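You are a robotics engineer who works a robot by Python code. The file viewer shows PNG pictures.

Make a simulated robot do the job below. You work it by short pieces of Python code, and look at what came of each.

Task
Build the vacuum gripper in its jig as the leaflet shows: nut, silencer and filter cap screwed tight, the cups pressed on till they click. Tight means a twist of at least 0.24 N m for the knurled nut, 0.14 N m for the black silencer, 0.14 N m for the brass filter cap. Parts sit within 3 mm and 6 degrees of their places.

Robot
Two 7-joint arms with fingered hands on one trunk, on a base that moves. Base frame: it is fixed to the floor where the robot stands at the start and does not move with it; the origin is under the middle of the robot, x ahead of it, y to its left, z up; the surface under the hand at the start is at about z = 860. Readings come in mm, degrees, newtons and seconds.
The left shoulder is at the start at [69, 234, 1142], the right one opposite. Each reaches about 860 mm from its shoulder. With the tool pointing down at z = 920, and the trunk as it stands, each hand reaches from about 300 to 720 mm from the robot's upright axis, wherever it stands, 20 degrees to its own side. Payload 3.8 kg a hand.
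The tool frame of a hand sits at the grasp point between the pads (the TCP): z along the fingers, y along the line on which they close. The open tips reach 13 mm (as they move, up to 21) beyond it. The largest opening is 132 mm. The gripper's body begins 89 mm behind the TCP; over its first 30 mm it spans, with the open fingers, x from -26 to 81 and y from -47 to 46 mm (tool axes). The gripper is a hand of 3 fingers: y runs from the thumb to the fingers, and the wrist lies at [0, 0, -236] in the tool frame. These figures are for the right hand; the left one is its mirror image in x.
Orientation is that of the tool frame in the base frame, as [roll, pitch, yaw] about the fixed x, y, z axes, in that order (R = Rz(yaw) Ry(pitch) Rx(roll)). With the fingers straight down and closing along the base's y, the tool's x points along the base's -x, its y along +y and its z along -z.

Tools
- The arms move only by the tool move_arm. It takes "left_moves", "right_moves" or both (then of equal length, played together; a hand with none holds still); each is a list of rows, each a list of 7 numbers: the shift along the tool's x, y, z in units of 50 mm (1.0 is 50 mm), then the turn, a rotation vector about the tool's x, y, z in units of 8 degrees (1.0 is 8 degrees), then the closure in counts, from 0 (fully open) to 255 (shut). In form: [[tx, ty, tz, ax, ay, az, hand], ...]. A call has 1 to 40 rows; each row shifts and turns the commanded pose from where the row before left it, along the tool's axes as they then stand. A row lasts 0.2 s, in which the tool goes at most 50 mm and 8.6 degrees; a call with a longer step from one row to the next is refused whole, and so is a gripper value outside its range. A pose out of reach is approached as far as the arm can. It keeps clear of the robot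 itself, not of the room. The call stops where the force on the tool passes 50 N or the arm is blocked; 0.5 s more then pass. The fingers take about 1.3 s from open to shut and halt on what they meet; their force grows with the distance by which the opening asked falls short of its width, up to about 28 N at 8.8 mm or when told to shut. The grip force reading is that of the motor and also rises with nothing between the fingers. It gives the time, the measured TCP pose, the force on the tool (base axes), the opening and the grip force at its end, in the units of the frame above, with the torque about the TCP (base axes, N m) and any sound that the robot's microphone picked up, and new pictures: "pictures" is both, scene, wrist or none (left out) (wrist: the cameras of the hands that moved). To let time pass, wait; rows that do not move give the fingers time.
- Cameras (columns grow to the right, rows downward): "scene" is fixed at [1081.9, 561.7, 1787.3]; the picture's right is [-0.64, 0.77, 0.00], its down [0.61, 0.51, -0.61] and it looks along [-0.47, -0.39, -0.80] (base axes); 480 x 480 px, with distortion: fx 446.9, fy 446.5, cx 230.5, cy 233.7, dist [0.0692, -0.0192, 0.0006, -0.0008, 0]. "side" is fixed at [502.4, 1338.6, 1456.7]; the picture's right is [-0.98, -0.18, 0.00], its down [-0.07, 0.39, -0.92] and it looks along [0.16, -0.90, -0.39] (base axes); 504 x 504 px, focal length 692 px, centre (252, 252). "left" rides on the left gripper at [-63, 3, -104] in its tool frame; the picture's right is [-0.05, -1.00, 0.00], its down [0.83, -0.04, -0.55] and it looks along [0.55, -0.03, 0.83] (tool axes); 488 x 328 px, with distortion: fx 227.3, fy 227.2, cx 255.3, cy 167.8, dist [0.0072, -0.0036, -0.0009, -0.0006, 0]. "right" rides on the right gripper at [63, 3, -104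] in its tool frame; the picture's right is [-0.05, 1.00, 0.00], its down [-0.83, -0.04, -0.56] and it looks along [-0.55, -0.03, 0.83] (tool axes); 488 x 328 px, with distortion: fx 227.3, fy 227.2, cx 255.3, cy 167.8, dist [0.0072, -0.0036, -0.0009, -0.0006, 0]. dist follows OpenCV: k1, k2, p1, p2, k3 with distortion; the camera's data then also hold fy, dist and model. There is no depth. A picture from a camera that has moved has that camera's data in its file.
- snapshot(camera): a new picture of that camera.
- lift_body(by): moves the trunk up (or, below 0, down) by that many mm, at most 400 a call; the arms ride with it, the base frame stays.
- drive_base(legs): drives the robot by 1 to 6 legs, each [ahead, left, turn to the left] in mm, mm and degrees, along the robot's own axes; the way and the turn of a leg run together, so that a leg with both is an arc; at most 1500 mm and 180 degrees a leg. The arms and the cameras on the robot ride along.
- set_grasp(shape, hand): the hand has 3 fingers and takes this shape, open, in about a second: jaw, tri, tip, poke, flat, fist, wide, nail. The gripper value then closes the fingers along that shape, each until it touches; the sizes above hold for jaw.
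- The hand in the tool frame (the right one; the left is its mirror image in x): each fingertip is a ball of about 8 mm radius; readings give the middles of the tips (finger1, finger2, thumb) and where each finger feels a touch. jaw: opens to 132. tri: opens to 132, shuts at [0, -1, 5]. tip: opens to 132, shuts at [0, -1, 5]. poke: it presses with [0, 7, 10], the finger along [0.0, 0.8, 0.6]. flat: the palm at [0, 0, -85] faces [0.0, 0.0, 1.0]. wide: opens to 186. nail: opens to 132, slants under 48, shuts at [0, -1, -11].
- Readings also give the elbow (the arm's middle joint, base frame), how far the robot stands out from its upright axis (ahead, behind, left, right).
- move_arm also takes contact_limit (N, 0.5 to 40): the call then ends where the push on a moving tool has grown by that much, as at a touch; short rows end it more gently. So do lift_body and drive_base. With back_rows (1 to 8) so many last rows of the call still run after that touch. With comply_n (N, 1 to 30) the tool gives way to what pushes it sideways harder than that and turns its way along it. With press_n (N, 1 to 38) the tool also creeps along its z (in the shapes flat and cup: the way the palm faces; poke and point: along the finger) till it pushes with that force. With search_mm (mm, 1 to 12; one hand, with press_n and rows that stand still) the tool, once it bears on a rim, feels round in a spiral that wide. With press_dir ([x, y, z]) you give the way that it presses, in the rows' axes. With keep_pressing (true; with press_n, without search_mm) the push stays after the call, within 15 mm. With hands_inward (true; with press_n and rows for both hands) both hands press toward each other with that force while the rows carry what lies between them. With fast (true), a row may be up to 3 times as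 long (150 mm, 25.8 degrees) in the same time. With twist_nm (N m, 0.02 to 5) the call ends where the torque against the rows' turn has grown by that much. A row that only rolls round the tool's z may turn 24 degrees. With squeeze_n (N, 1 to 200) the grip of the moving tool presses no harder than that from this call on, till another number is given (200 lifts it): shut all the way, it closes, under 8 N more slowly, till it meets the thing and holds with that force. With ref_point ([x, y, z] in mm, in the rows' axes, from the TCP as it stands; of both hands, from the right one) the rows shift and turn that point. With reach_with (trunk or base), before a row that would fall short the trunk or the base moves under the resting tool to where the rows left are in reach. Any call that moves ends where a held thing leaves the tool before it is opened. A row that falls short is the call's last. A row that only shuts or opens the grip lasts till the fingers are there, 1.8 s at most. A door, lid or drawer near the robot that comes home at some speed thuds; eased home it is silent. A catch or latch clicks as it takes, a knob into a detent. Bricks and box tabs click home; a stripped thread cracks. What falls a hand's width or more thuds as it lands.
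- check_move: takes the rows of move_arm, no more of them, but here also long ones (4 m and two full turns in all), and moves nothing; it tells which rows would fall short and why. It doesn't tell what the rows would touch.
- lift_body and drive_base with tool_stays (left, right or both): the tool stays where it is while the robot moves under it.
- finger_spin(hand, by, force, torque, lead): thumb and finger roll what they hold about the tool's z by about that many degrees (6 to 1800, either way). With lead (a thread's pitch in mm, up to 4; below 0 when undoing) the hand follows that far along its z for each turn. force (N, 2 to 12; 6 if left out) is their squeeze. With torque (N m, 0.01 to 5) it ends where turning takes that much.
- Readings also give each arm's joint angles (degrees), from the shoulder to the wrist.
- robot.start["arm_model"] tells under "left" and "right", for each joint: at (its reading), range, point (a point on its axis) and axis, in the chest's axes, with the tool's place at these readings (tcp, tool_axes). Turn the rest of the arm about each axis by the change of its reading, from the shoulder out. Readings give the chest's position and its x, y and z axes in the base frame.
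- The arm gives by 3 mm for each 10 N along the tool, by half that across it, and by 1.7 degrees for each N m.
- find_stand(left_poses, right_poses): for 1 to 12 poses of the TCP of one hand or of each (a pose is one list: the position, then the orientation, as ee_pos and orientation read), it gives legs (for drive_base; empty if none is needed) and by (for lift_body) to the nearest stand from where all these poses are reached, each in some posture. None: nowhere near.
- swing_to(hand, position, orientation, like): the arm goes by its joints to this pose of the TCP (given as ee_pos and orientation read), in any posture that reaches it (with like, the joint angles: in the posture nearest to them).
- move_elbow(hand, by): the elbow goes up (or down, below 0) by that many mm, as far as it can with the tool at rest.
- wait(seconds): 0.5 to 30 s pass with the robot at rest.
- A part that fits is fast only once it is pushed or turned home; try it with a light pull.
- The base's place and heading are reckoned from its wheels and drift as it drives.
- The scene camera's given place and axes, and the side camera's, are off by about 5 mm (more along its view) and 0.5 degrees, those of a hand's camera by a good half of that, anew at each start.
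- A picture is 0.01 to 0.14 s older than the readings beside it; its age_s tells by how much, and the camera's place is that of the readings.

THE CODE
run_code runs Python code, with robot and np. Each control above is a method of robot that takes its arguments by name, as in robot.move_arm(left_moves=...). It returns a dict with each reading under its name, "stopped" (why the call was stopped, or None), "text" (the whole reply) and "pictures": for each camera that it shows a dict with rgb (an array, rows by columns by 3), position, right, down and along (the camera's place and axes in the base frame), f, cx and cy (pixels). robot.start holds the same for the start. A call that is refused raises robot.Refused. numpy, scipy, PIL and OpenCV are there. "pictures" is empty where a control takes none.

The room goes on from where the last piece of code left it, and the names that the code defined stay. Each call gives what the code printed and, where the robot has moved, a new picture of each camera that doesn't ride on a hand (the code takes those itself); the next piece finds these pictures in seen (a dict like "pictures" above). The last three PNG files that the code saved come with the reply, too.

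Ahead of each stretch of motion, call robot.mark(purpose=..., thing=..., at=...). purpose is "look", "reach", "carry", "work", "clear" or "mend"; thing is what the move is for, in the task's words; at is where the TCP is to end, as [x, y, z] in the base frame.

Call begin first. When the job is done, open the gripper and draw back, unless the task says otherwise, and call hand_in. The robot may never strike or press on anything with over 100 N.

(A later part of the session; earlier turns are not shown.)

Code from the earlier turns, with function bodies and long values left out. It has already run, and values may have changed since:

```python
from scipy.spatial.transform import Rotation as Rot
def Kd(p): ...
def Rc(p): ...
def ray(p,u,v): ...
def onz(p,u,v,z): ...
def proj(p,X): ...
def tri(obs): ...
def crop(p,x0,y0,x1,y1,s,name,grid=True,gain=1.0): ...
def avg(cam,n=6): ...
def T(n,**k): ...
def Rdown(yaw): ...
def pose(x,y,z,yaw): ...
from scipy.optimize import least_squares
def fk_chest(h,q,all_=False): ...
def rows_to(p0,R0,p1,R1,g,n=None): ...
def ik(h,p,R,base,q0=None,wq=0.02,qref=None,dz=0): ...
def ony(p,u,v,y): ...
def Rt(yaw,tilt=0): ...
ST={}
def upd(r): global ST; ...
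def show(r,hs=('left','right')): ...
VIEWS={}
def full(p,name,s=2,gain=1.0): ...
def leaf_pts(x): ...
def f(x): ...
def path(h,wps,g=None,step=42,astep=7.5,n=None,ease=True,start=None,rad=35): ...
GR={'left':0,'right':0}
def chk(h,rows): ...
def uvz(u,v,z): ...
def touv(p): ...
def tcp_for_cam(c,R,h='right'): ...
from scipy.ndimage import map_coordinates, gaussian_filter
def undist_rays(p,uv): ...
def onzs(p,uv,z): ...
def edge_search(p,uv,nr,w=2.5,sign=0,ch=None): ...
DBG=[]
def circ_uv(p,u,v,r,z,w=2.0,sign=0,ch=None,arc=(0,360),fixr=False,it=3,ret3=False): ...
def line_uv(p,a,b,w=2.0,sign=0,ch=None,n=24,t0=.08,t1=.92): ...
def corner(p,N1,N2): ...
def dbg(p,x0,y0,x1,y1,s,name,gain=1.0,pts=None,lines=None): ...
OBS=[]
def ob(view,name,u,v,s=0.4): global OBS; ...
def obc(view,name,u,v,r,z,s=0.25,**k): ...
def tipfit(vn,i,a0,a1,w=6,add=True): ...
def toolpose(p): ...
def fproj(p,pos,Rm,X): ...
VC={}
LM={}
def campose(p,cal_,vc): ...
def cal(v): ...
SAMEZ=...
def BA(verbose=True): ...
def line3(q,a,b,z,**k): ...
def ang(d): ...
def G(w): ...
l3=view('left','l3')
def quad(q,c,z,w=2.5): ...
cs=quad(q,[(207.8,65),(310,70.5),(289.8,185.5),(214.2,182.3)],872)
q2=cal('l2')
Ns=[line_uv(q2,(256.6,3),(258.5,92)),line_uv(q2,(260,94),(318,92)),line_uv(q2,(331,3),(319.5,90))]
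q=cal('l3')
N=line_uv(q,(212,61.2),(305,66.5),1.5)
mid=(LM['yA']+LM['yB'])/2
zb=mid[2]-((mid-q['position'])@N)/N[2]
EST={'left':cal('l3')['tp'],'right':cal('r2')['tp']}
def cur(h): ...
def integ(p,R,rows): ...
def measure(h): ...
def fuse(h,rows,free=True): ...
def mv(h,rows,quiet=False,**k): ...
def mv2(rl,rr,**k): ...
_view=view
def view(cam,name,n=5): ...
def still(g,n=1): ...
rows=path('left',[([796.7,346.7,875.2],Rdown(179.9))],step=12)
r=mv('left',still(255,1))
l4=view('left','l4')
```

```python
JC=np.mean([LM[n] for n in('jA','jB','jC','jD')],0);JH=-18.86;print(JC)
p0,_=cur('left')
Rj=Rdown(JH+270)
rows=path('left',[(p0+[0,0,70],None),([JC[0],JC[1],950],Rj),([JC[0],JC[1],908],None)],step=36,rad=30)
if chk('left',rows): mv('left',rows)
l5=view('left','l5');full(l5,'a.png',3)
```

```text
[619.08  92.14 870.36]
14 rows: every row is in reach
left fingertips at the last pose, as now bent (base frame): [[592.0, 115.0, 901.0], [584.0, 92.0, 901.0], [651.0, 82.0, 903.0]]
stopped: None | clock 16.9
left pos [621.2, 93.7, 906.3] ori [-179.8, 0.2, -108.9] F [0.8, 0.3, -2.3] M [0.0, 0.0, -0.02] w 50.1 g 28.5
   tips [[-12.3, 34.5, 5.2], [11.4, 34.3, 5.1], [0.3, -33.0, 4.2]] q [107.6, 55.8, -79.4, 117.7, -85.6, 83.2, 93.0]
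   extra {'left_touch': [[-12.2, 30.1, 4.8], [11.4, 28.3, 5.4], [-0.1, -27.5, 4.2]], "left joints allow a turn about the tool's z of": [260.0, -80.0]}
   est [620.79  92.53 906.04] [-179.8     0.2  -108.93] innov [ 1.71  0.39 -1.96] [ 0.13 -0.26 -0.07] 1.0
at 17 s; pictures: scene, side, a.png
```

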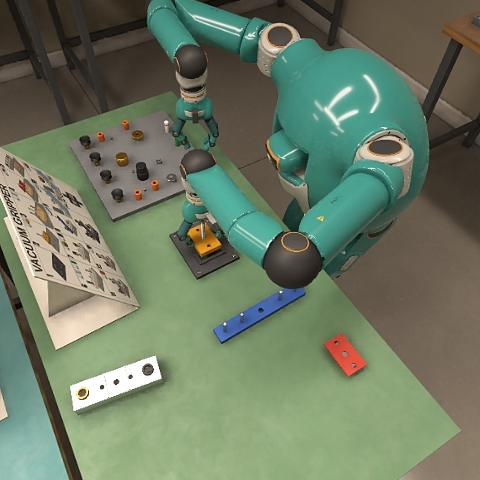

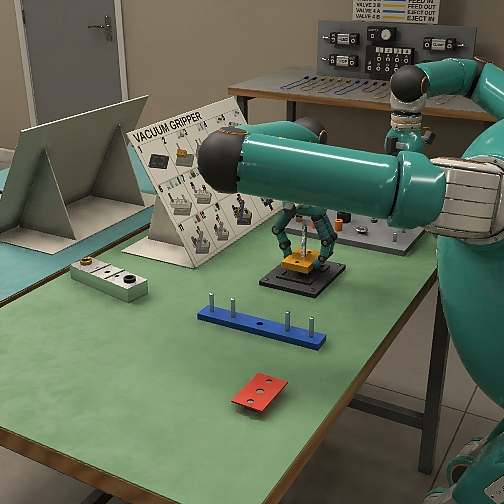

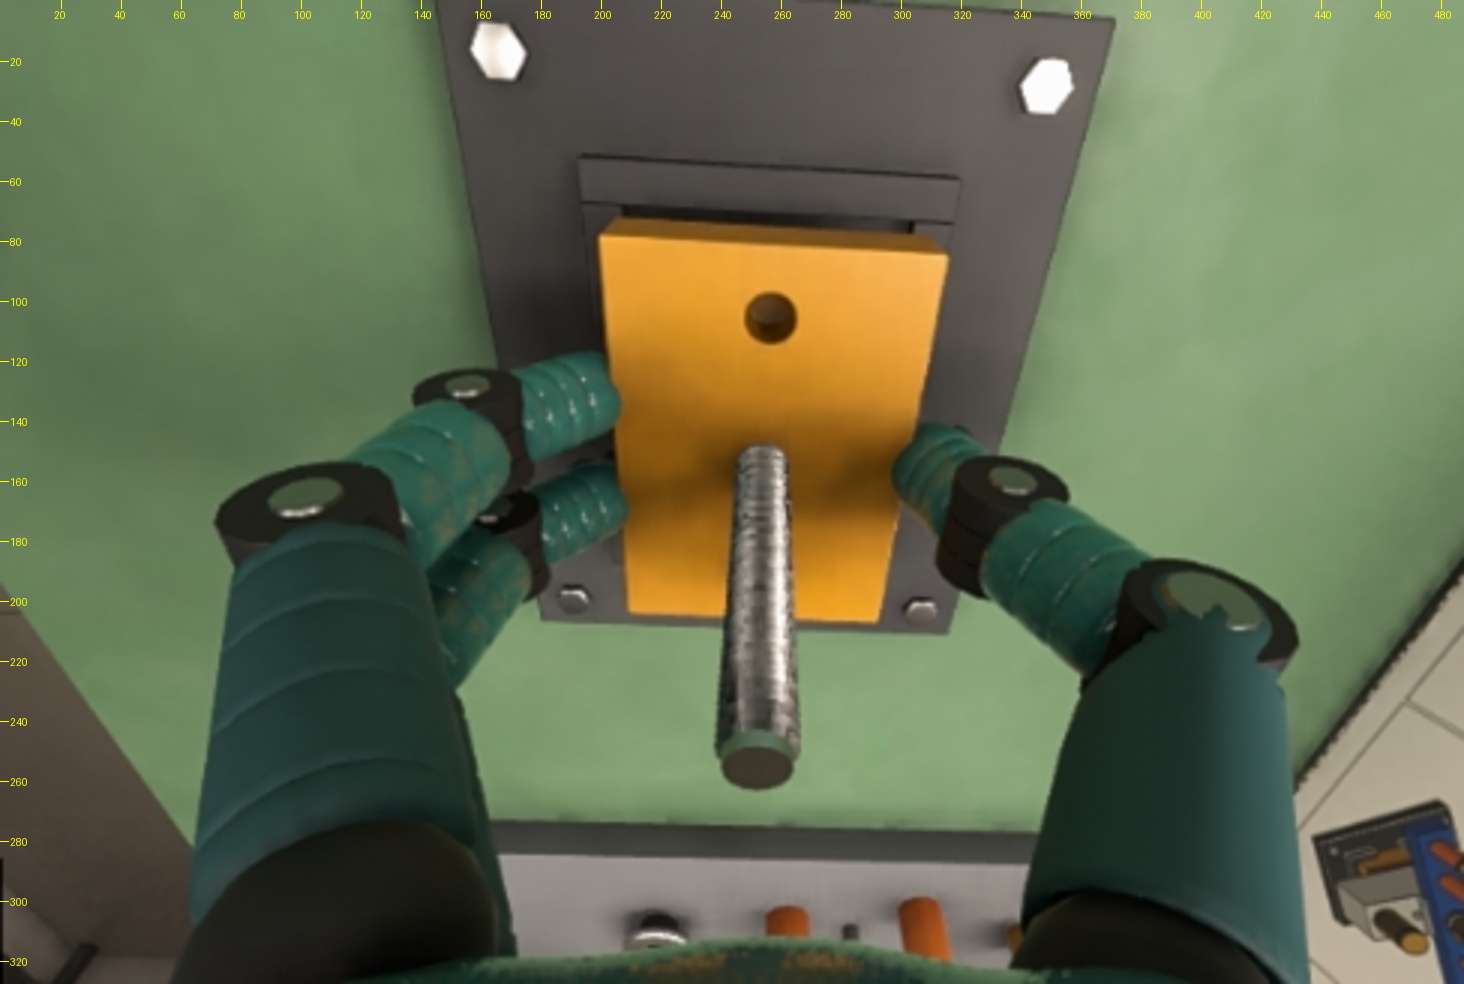

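```python
DBG.clear();q=cal('l5')
green=lambda im: im[...,1]-(im[...,0]+im[...,2])/2
Nl=line_uv(q,(145.5,5),(164.5,118),ch=green);Nl2=line_uv(q,(178,193),(180,206),ch=green);Nr=line_uv(q,(371,8),(333,145),ch=green);Nf=line_uv(q,(181,206),(240,208),ch=green);Nf2=line_uv(q,(268,209),(314,210.5),ch=green);Nn=line_uv(q,(285,1.5),(370,6),ch=green)
ob('l5','jA',*corner(q,Nl,Nf),.3);ob('l5','jD',*corner(q,Nr,Nf2),.3);ob('l5','jC',*corner(q,Nr,Nn),.3)
print([o for o in OBS if o[0]=='l5'])
BA(False);print(VC['l5'],[LM[n] for n in('jA','jB','jC','jD')])
q=cal('l5')
def pnp(q,model,uv,p0,R0):
    model=np.array(model,float);uv=np.array(uv,float)
    f=lambda x:(proj(q,p0+x[:3]+(Rot.from_rotvec(np.radians(x[3:]))*R0).apply(model))-uv).ravel()
    s=least_squares(f,np.zeros(6));return p0+s.x[:3],Rot.from_rotvec(np.radians(s.x[3:]))*R0,np.sqrt((s.fun**2).mean())
def plate_pose(q):
    Ns=[line_uv(q,(199.3,77.8),(315.5,84.8)),line_uv(q,(315.5,84.8),(292,206.8)),line_uv(q,(292,206.8),(209,203.5)),line_uv(q,(209,203.5),(199.3,77.8))]
    cs=[corner(q,Ns[i-1],Ns[i]) for i in range(4)]
    T_,R=q['tp'];zt=T_[2]-2.8
    h=circ_uv(q,256,105.5,4.4,zt)[0];s_=circ_uv(q,251.7,255.5,3.8,zt+67.3)[0]
    return pnp(q,[[40.1,27.9,0],[40.1,-27.9,0],[-40.1,-27.9,0],[-40.1,27.9,0],[28.05,0,0],[0,0,67.3]],cs+[h,s_],T_,Rot.from_euler('z',R.as_euler('xyz',degrees=True)[2]+180,degrees=True))
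for v in('l4','l5'):
    q=cal(v);pp,Rp,e=plate_pose(q);T_,R=q['tp'];print(v,pp,Rp.as_euler('xyz',degrees=True),e,'in tool',R.inv().apply(pp-T_),(R.inv()*Rp).as_euler('xyz',degrees=True))
JC=np.mean([LM[n] for n in('jA','jB','jC','jD')],0)
d=(LM['jD']-LM['jA']+LM['jC']-LM['jB'])[:2];d2=(LM['jB']-LM['jA']+LM['jC']-LM['jD'])[:2];print(JC,np.degrees(np.arctan2(d[1],d[0])),np.degrees(np.arctan2(d2[1],d2[0]))-90)
dbg(q,180,40,330,110,9,'a.png',1.6)
```

```text
[('l5', 'jA', 180.32238257453514, 206.72619326042644, 0.3), ('l5', 'jD', 315.54460603310196, 211.0706259540035, 0.3), ('l5', 'jC', 372.20589578054114, 5.16490416604114, 0.3)]
cost 93.8 dof 217
left [-2.25  1.4  -6.55  0.42 -0.16 -0.03] +- [0.38 0.43 0.45 0.11 0.11 0.09]
right [ 1.09  0.93 -0.57 -0.06  0.02 -0.42] +- [0.42 0.45 0.54 0.11 0.09 0.1 ]
[-0.14  0.01 -0.13  0.    0.01  0.01] [array([538.95,  41.15, 870.42]), array([587.56, 181.65, 870.46]), array([699.56, 143.32, 870.44]), array([651.04,   2.69, 870.43])]
l4 [796.92 347.23 873.81] [-0.53  0.15 -0.07] 0.13242120333001361 in tool [0.37 1.03 2.38] [179.5   -0.05 179.95]
l5 [619.75  92.5  903.48] [-0.84 -0.07 71.21] 0.09877668186174948 in tool [0.35 0.85 2.43] [179.36  -0.13 179.87]
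[619.28  92.2  870.44] -18.91482200326715 -19.059930613288117
at 17 s; pictures: a.png
```

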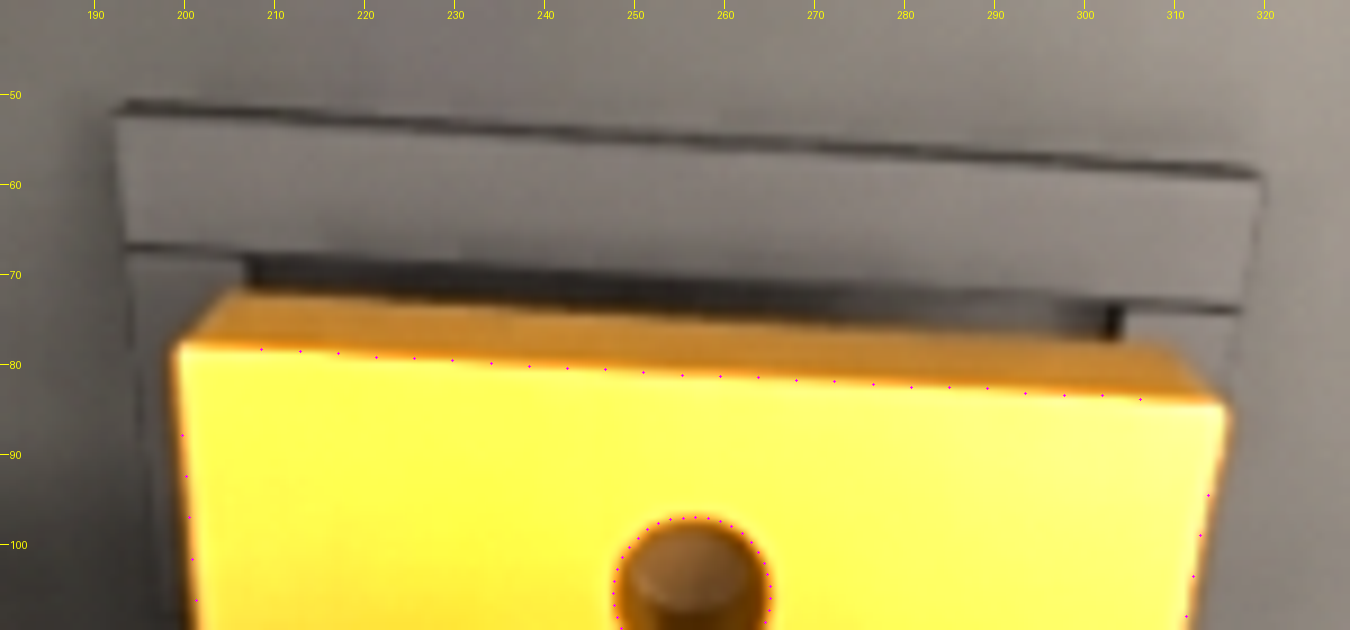

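```python
JH=-18.95;JU=np.array([np.cos(np.radians(JH)),np.sin(np.radians(JH)),0]);JV=np.array([-JU[1],JU[0],0])
def toJ(X): d=np.array(X)-JC; return np.array([d@JU,d@JV,X[2]])
def J(u,v,z): return np.array([JC[0],JC[1],z])+u*JU+v*JV
q=cal('l5')
for uv in[(206.6,67.7),(304.4,73.2),(192.5,52.5),(319.8,59.6)]: print(toJ(onz(q,*uv,875.4)))
pp,Rp,e=plate_pose(q);print(toJ(pp))
EST['left']=q['tp']
def goal_for(h,pobj,Robj,pgoal,Rgoal):
    T_,R=cur(h);dR=Rgoal*Robj.inv();return pgoal+dR.apply(T_-pobj),dR*R
Tg,Rg=goal_for('left',pp,Rp,J(0,0,870.4+13.4),Rot.from_euler('z',JH+90,degrees=True));print(Tg,Rg.as_euler('xyz',degrees=True))
```

```text
[-28.74  40.14 875.4 ]
[ 28.27  40.14 875.4 ]
[-36.05  47.6  875.4 ]
[ 35.8   47.79 875.4 ]
[  0.35   0.43 903.48]
[620.22  92.24 886.22] [ 179.36    0.13 -109.08]
at 17 s; pictures: none, as the robot has not moved
```

```python
JC=J(-0.2,-0.35,JC[2])
Tg,Rg=goal_for('left',pp,Rp,J(0,0,870.4+13.4),Rot.from_euler('z',JH+90,degrees=True))
rows=path('left',[(Tg+[0,0,9],Rg),(Tg+[0,0,-1.0],None)],step=4,rad=2,ease=False)
r=mv('left',rows,contact_limit=5)
l6=view('left','l6');q=cal('l6');pp,Rp,e=plate_pose(q);print(toJ(pp),Rp.as_euler('xyz',degrees=True),e);full(l6,'a.png',3)
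```

```text
stopped: stopped in row 6 (left hand): the force on the tool changed by as much as was asked; the commanded pose now lies on the row's line, as far along as the tool got | clock 18.8
left pos [619.5, 92.0, 891.7] ori [179.6, -0.1, -109.0] F [-0.3, 0.0, -1.9] M [0.02, 0.02, -0.02] w 50.1 g 28.3
   tips [[-12.3, 34.5, 5.2], [11.4, 34.3, 5.1], [0.3, -33.0, 4.2]] q [106.0, 55.0, -80.0, 117.3, -87.0, 82.1, 92.9]
   extra {'left_touch': [[-12.2, 29.4, 5.0], [11.1, 28.4, 5.0], [0.1, -26.7, 3.5]], "left joints allow a turn about the tool's z of": [260.0, -80.0], 'stopped in row 6 (left hand)': "the force on the tool changed by as much as was asked; the commanded pose now lies on the row's line, as far along as the tool got"}
   est [618.85  91.97 890.95] [ 179.57   -0.11 -109.01] innov [-1.06 -0.01  5.73] [-0.29 -0.12  0.07] 1.0
[ -0.93  -0.35 888.59] [-0.19  0.38 71.09] 0.07383253361877308
at 19 s; pictures: scene, side, a.png
```

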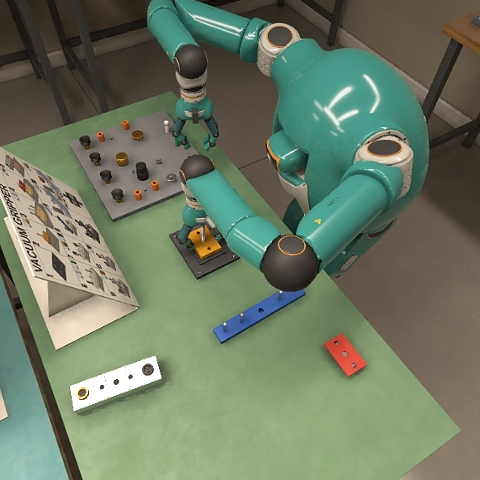

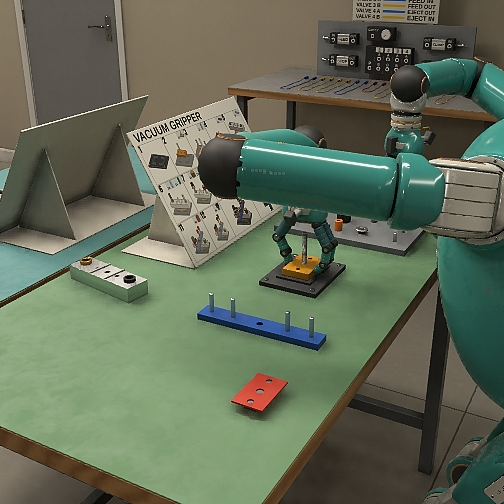

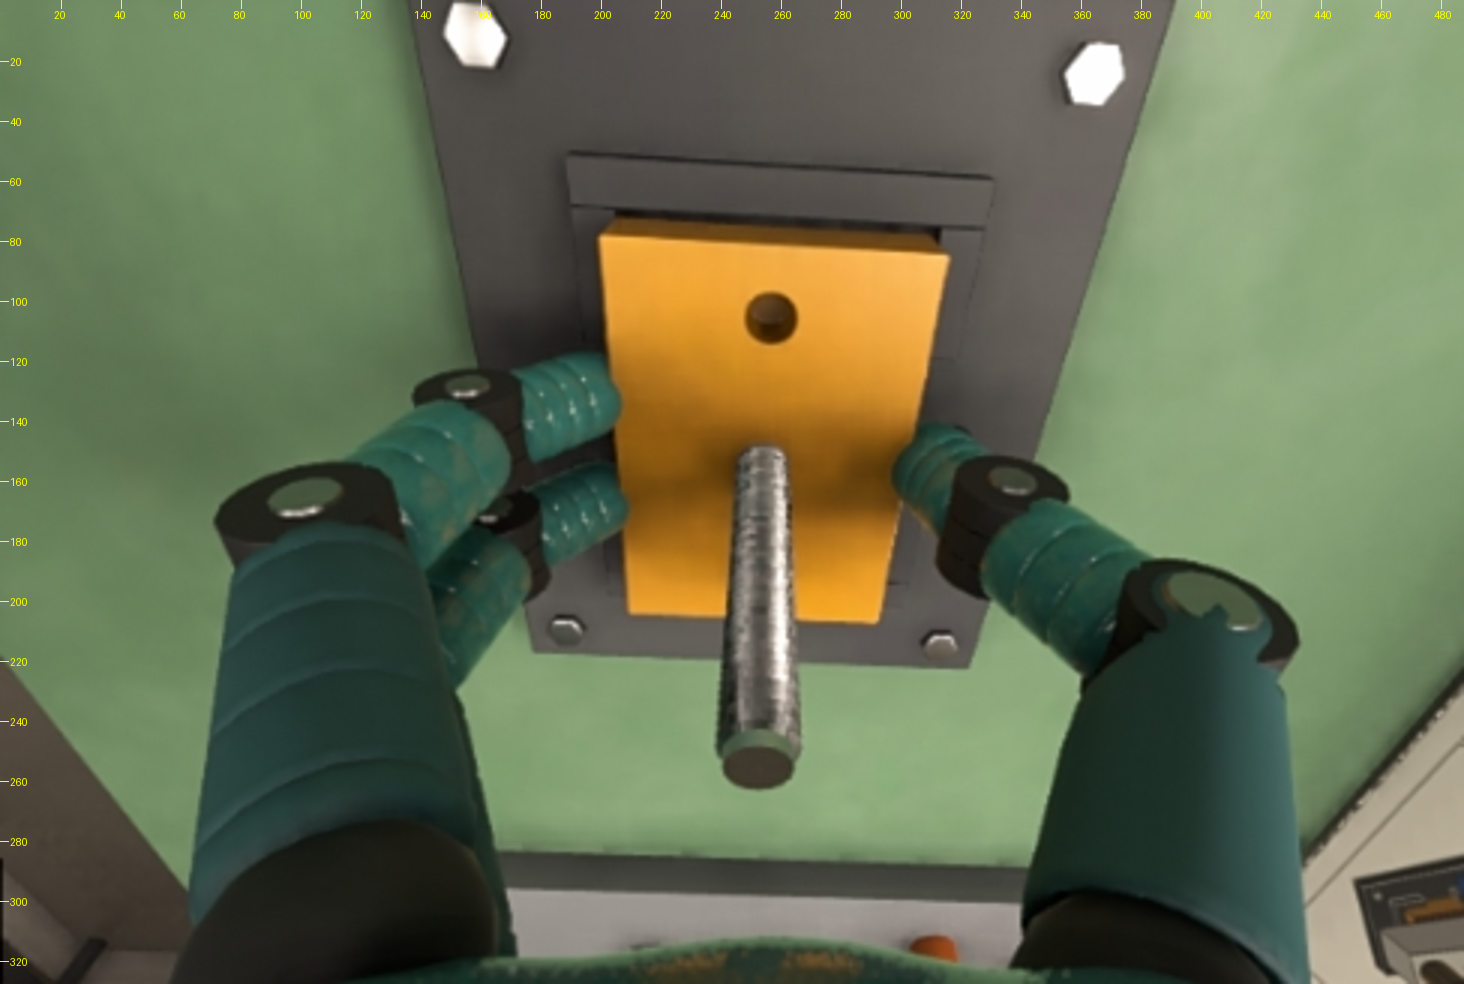

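```python
DBG.clear();dbg(q,180,40,340,130,9,'a.png',1.6)
r6=view('right','r6');crop(r6,185,150,330,305,8,'b.png',gain=1.3)
```

```text
at 19 s; pictures: a.png, b.png
```

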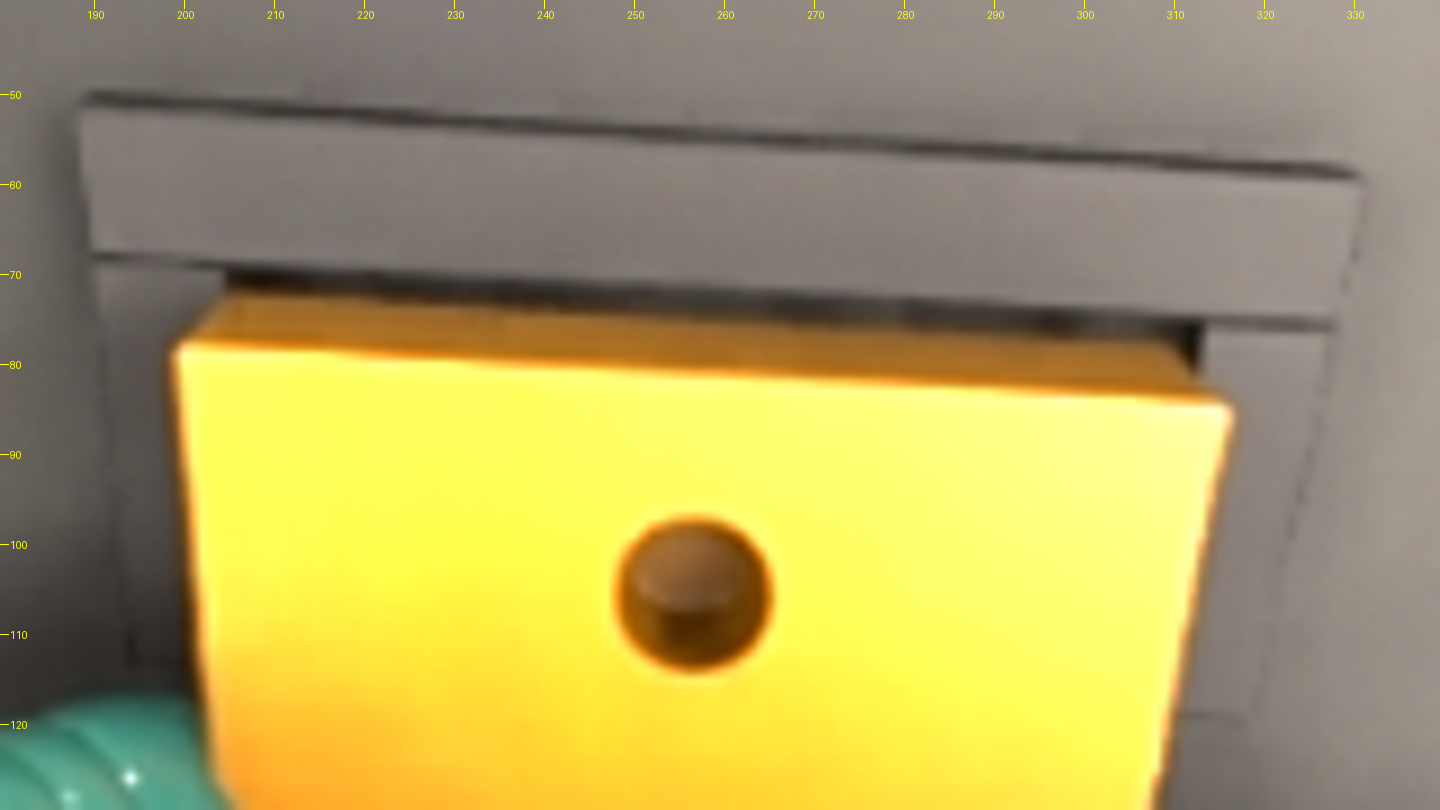

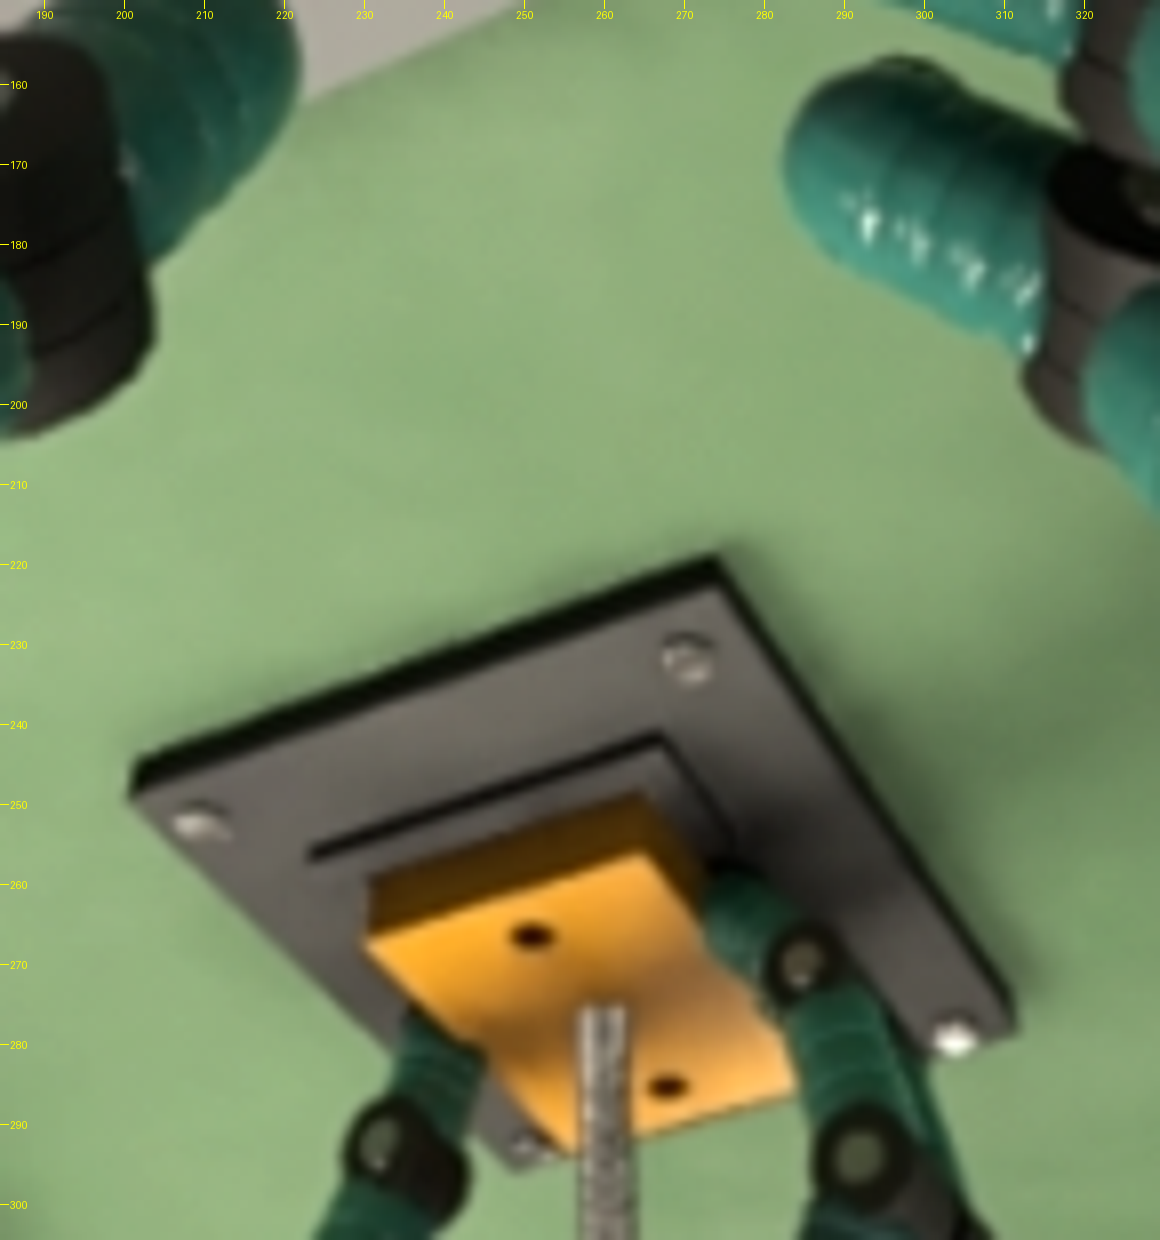

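```python
T_,R=cur('left');Tn=T_+0.8*JU+0.55*JV
rows=path('left',[(Tn+[0,0,0.4],None)],n=1)+path('left',[(Tn+[0,0,-5.5],None)],n=3,ease=False,start=(Tn+[0,0,0.4],R))
r=mv('left',rows,contact_limit=5)
l7=view('left','l7');q=cal('l7');pp,Rp,e=plate_pose(q);print(toJ(pp),Rp.as_euler('xyz',degrees=True),e);dbg(q,160,30,350,230,6,'a.png',1.5)
```

```text
stopped: stopped in row 4 (left hand): the force on the tool changed by as much as was asked; the commanded pose now lies on the row's line, as far along as the tool got | clock 20.3
left pos [621.3, 92.2, 889.2] ori [179.5, -0.1, -109.1] F [0.8, 0.2, -1.9] M [0.0, -0.01, -0.04] w 50.1 g 28.1
   tips [[-12.3, 34.5, 5.2], [11.4, 34.3, 5.1], [0.3, -33.0, 4.2]] q [105.7, 55.1, -80.0, 117.2, -87.2, 82.0, 92.7]
   extra {'left_touch': [[-12.0, 28.6, 4.3], [11.6, 28.8, 5.8], [0.5, -26.8, 3.9]], "left joints allow a turn about the tool's z of": [260.0, -80.0], 'stopped in row 4 (left hand)': "the force on the tool changed by as much as was asked; the commanded pose now lies on the row's line, as far along as the tool got"}
   est [620.09  92.35 888.66] [ 179.53   -0.04 -109.12] innov [0.3  0.12 3.21] [ 0.07  0.01 -0.11] 1.0
[  0.22   0.4  886.36] [-0.03 -0.05 70.94] 0.0873898502968356
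at 20 s; pictures: scene, side, a.png
```

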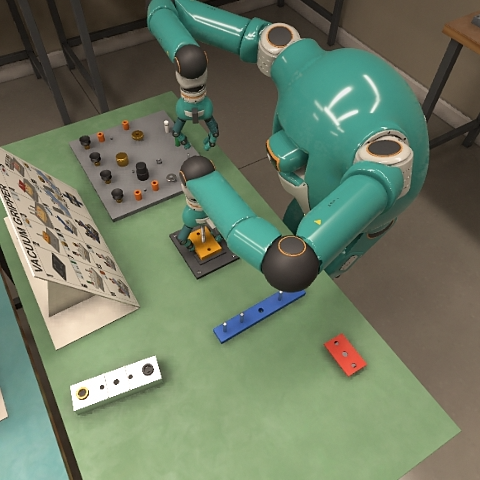

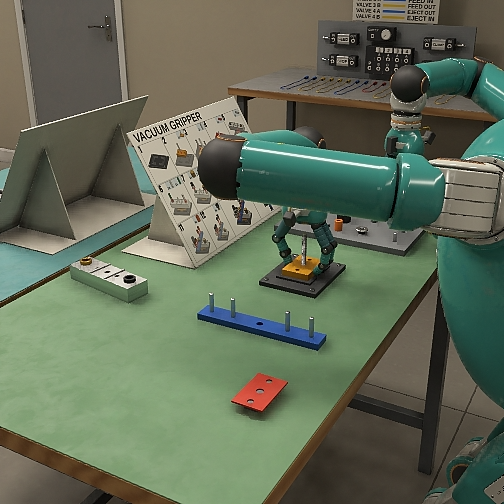

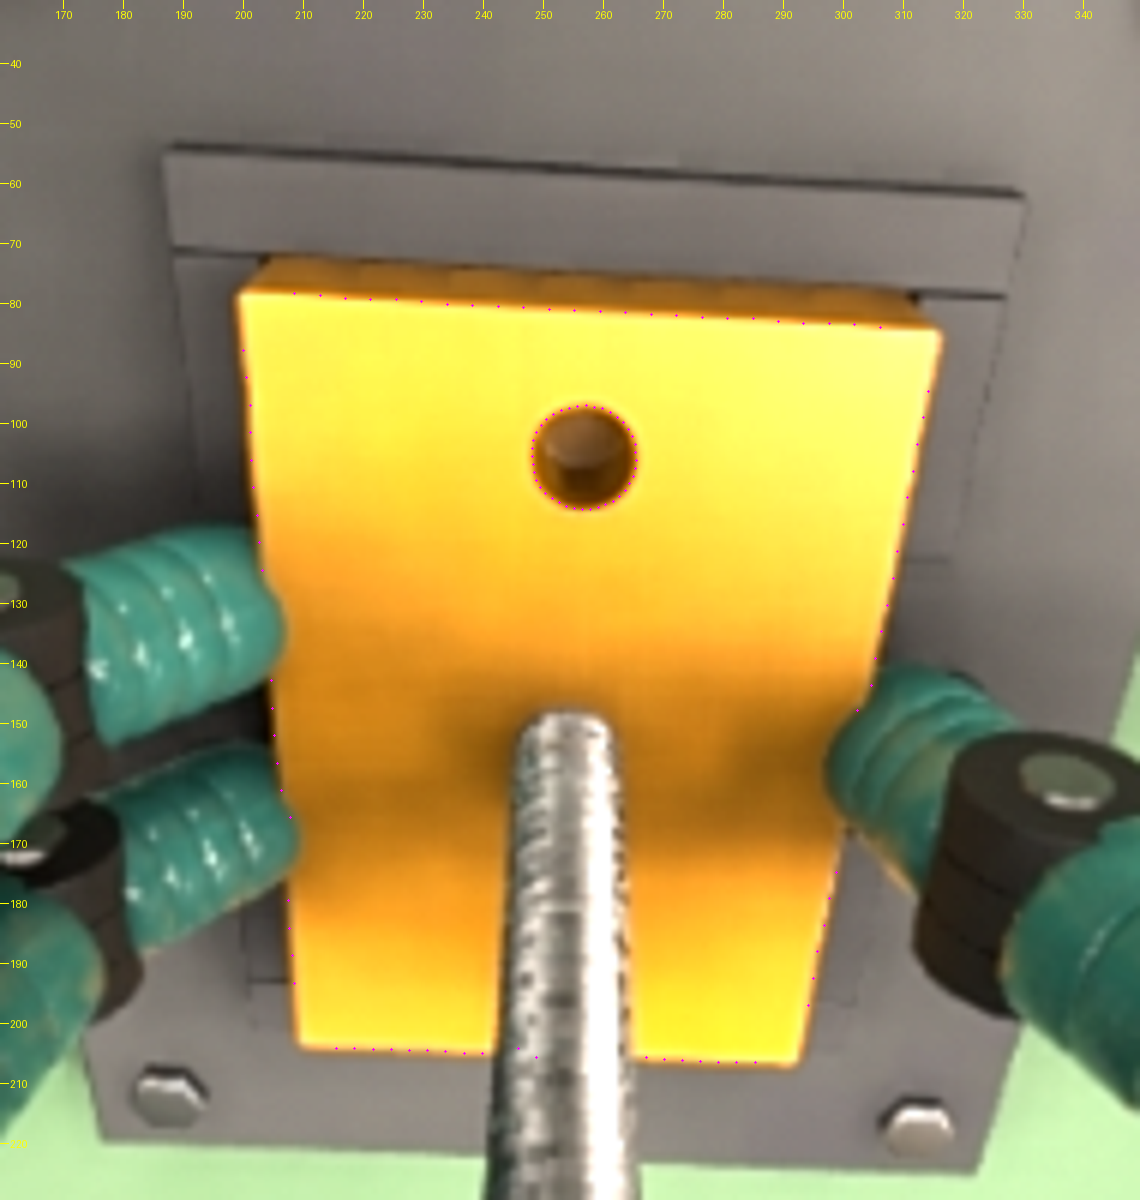

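```python
def wall_h(q,a0,b0,a1,b1,s0,s1,z0):
    N0=line_uv(q,a0,b0,1.2,sign=s0);e0=DBG[-1][1];N1=line_uv(q,a1,b1,1.2,sign=s1)
    X=np.median(onzs(q,e0,z0),0);X=onzs(q,e0,z0)[len(e0)//2]
    return toJ(X),X[2]-((X-q['position'])@N1)/N1[2]
q=cal('r2');DBG.clear()
print(wall_h(q,(223,255.2),(266.5,240.5),(222.7,257.5),(266.5,242.7),-1,1,870.4))
print(wall_h(q,(255,282.5),(285,274.2),(255,285),(285.7,276.5),-1,1,870.4))
print(wall_h(q,(201,244.3),(273.7,218.3),(199.7,249),(273.3,223),-1,1,860.1))
r7=view('right','r7');D7=view('side','D7')
crop(r7,215,235,300,300,12,'a.png',gain=1.5);crop(D7,265,245,340,295,14,'b.png',gain=1.4);crop(cal('l4'),425,240,488,328,12,'c.png',gain=1.5)
```

```text
(array([ -1.4 , -46.31, 870.4 ]), np.float64(874.705839588167))
(array([  0.57,  42.86, 870.4 ]), np.float64(874.6571130415102))
(array([ -3.95, -72.05, 860.1 ]), np.float64(868.45738068131))
at 20 s; pictures: a.png, b.png, c.png
```

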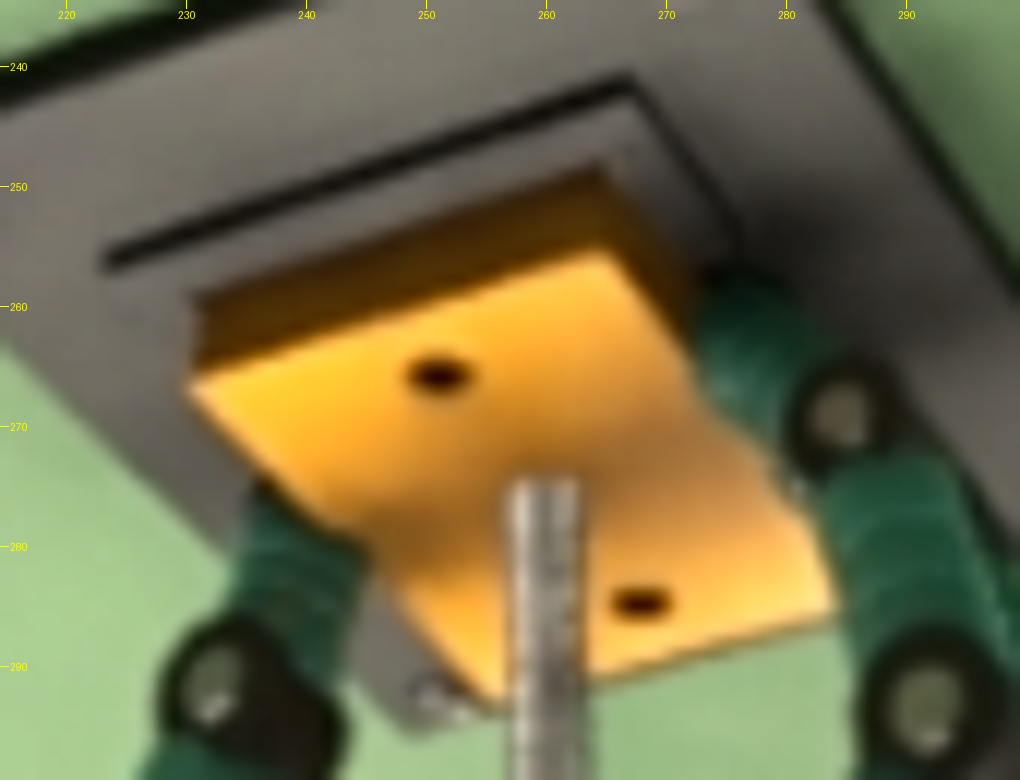

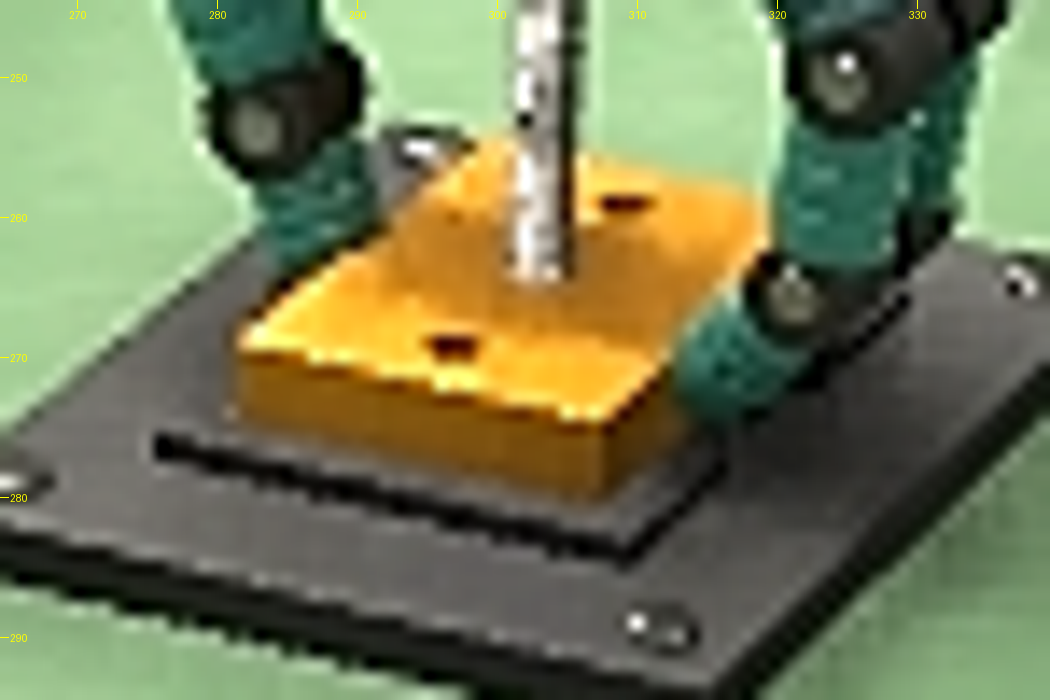

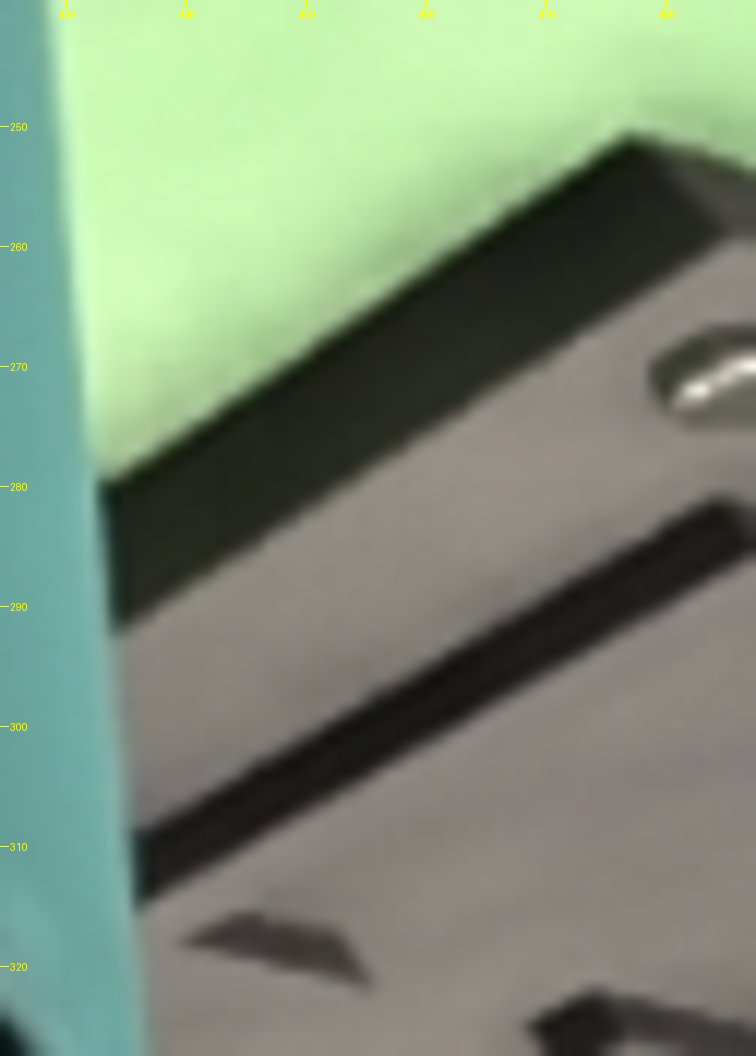

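```python
T_,R=cur('left')
rows=path('left',[(T_-0.55*JV,None)],n=2,ease=False)+still(255,3)
r=mv('left',rows,press_n=4)
l8=view('left','l8');q=cal('l8');pp,Rp,e=plate_pose(q);print(toJ(pp),Rp.as_euler('xyz',degrees=True),e);DBG.clear();dbg(q,160,30,350,230,6,'a.png',1.5)
```

```text
stopped: None | clock 21.5
left pos [621.1, 92.1, 889.0] ori [179.4, 0.1, -109.1] F [2.3, 2.9, -0.8] M [0.06, 0.04, -0.08] w 50.1 g 27.2
   tips [[-12.3, 34.5, 5.2], [11.4, 34.3, 5.1], [0.3, -33.0, 4.2]] q [105.7, 54.9, -80.0, 117.1, -87.1, 82.2, 92.6]
   extra {'left_mean force': [1.76, 1.76, 2.44], 'left_touch': [[-12.0, 28.8, 6.1], [11.9, 29.0, 5.3], [-0.3, -27.0, 4.3]], 'right_mean force': [0.02, 0.19, -0.05], "left joints allow a turn about the tool's z of": [260.0, -80.0]}
   est [619.52  92.23 889.17] [ 179.39    0.12 -109.1 ] innov [-0.39  0.4   0.51] [0.2  0.08 0.01] 1.0
[ -0.23   0.11 886.88] [ 0.14 -0.41 70.94] 0.08118641763093476
at 22 s; pictures: scene, side, a.png
```

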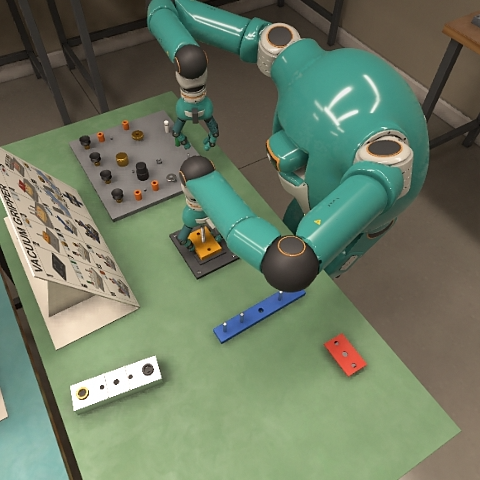

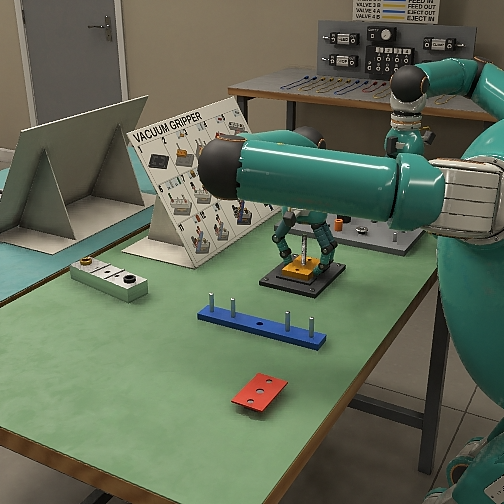

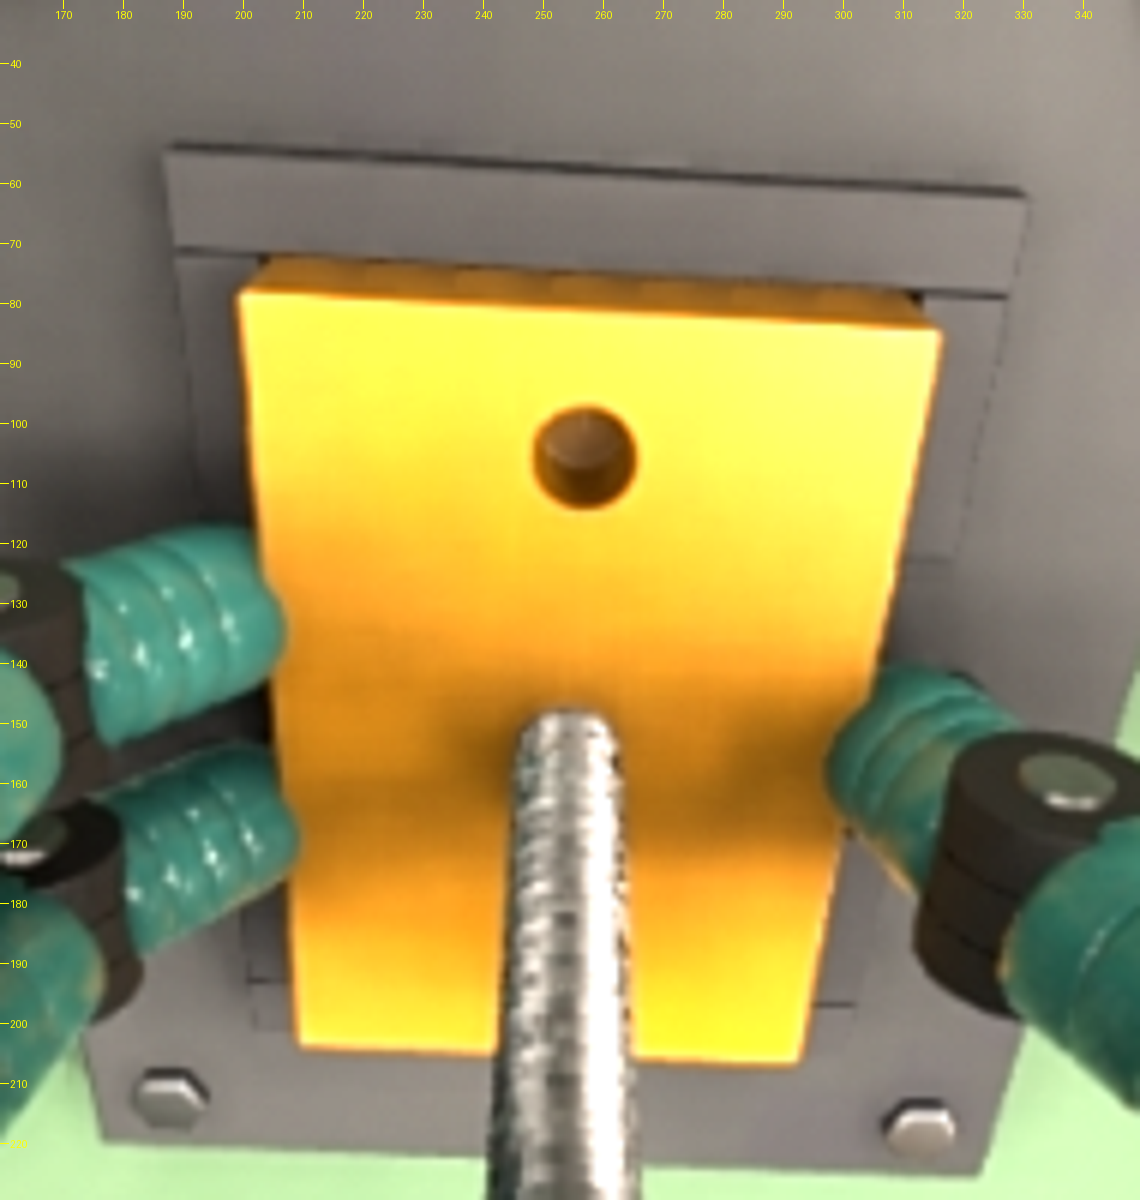

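```python
yel=lambda im: im[...,0]-im[...,2]
def yat(q,N,x):
    ys=np.linspace(50,100,501);r=undist_rays(q,np.c_[np.full(501,x),ys]);return ys[np.abs(r@N).argmin()]
def darkline(p,x0,x1,y0,slope):
    im=p['rgb'].astype(float).mean(2);xs=np.arange(x0,x1+1);ss=np.arange(-3,3.01,.05)
    prof=np.array([map_coordinates(im,[y0+slope*(xs-x0)+s,xs],order=3).mean() for s in ss]);return y0+ss[prof.argmin()]+slope*(xs.mean()-x0),xs.mean()
for v in['l5','l6','l7','l8']:
    q=cal(v);N=line_uv(q,(206,71.4),(308,77.5),2,sign=1,ch=yel,n=60);Nt=line_uv(q,(201,78),(314,84.7),2,sign=1,n=60)
    print(v,'bottom',[round(yat(q,N,x),2) for x in(207,257,307)],'top',[round(yat(q,Nt,x),2) for x in(207,257,307)])
for v,a,b in[('l5',(195,204,67),(306,316,73.3)),('l6',(191,202,68.2),(315,326,75.4)),('l8',(190,200,70.9),(315,326,78.3))]:
    (ya,xa),(yb,xb)=darkline(VIEWS[v],*a,.06),darkline(VIEWS[v],*b,.06);print(v,'seam',[round(ya+(yb-ya)*(x-xa)/(xb-xa),2) for x in(207,257,307)])
q=cal('l5');N=line_uv(q,(209,67.8),(300,73),2,sign=-1,n=60);print('l5 wall edge',[round(yat(q,N,x),2) for x in(207,257,307)])
q=cal('l6');N=line_uv(q,(207,69),(310,75.3),1.2,sign=-1,n=60);print('l6 wall edge',[round(yat(q,N,x),2) for x in(207,257,307)])
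crop(VIEWS['l8'],185,60,225,90,30,'a.png',gain=1.7);crop(VIEWS['l8'],295,65,335,95,30,'b.png',gain=1.7)
D8=view('side','D8',10);crop(D8,295,250,340,290,25,'c.png',gain=1.6)
```

```text
l5 bottom [np.float64(71.9), np.float64(74.9), np.float64(77.9)] top [np.float64(78.4), np.float64(81.1), np.float64(83.9)]
l6 bottom [np.float64(72.2), np.float64(75.1), np.float64(77.9)] top [np.float64(78.3), np.float64(81.1), np.float64(83.8)]
l7 bottom [np.float64(72.5), np.float64(75.3), np.float64(78.0)] top [np.float64(78.6), np.float64(81.3), np.float64(84.0)]
l8 bottom [np.float64(72.4), np.float64(75.2), np.float64(78.0)] top [np.float64(78.6), np.float64(81.3), np.float64(84.0)]
l5 seam [np.float64(67.75), np.float64(70.61), np.float64(73.47)]
l6 seam [np.float64(69.12), np.float64(71.92), np.float64(74.72)]
l8 seam [np.float64(72.36), np.float64(75.12), np.float64(77.88)]
l5 wall edge [np.float64(67.7), np.float64(70.1), np.float64(72.4)]
l6 wall edge [np.float64(68.8), np.float64(71.4), np.float64(74.0)]
at 22 s; pictures: a.png, b.png, c.png
```

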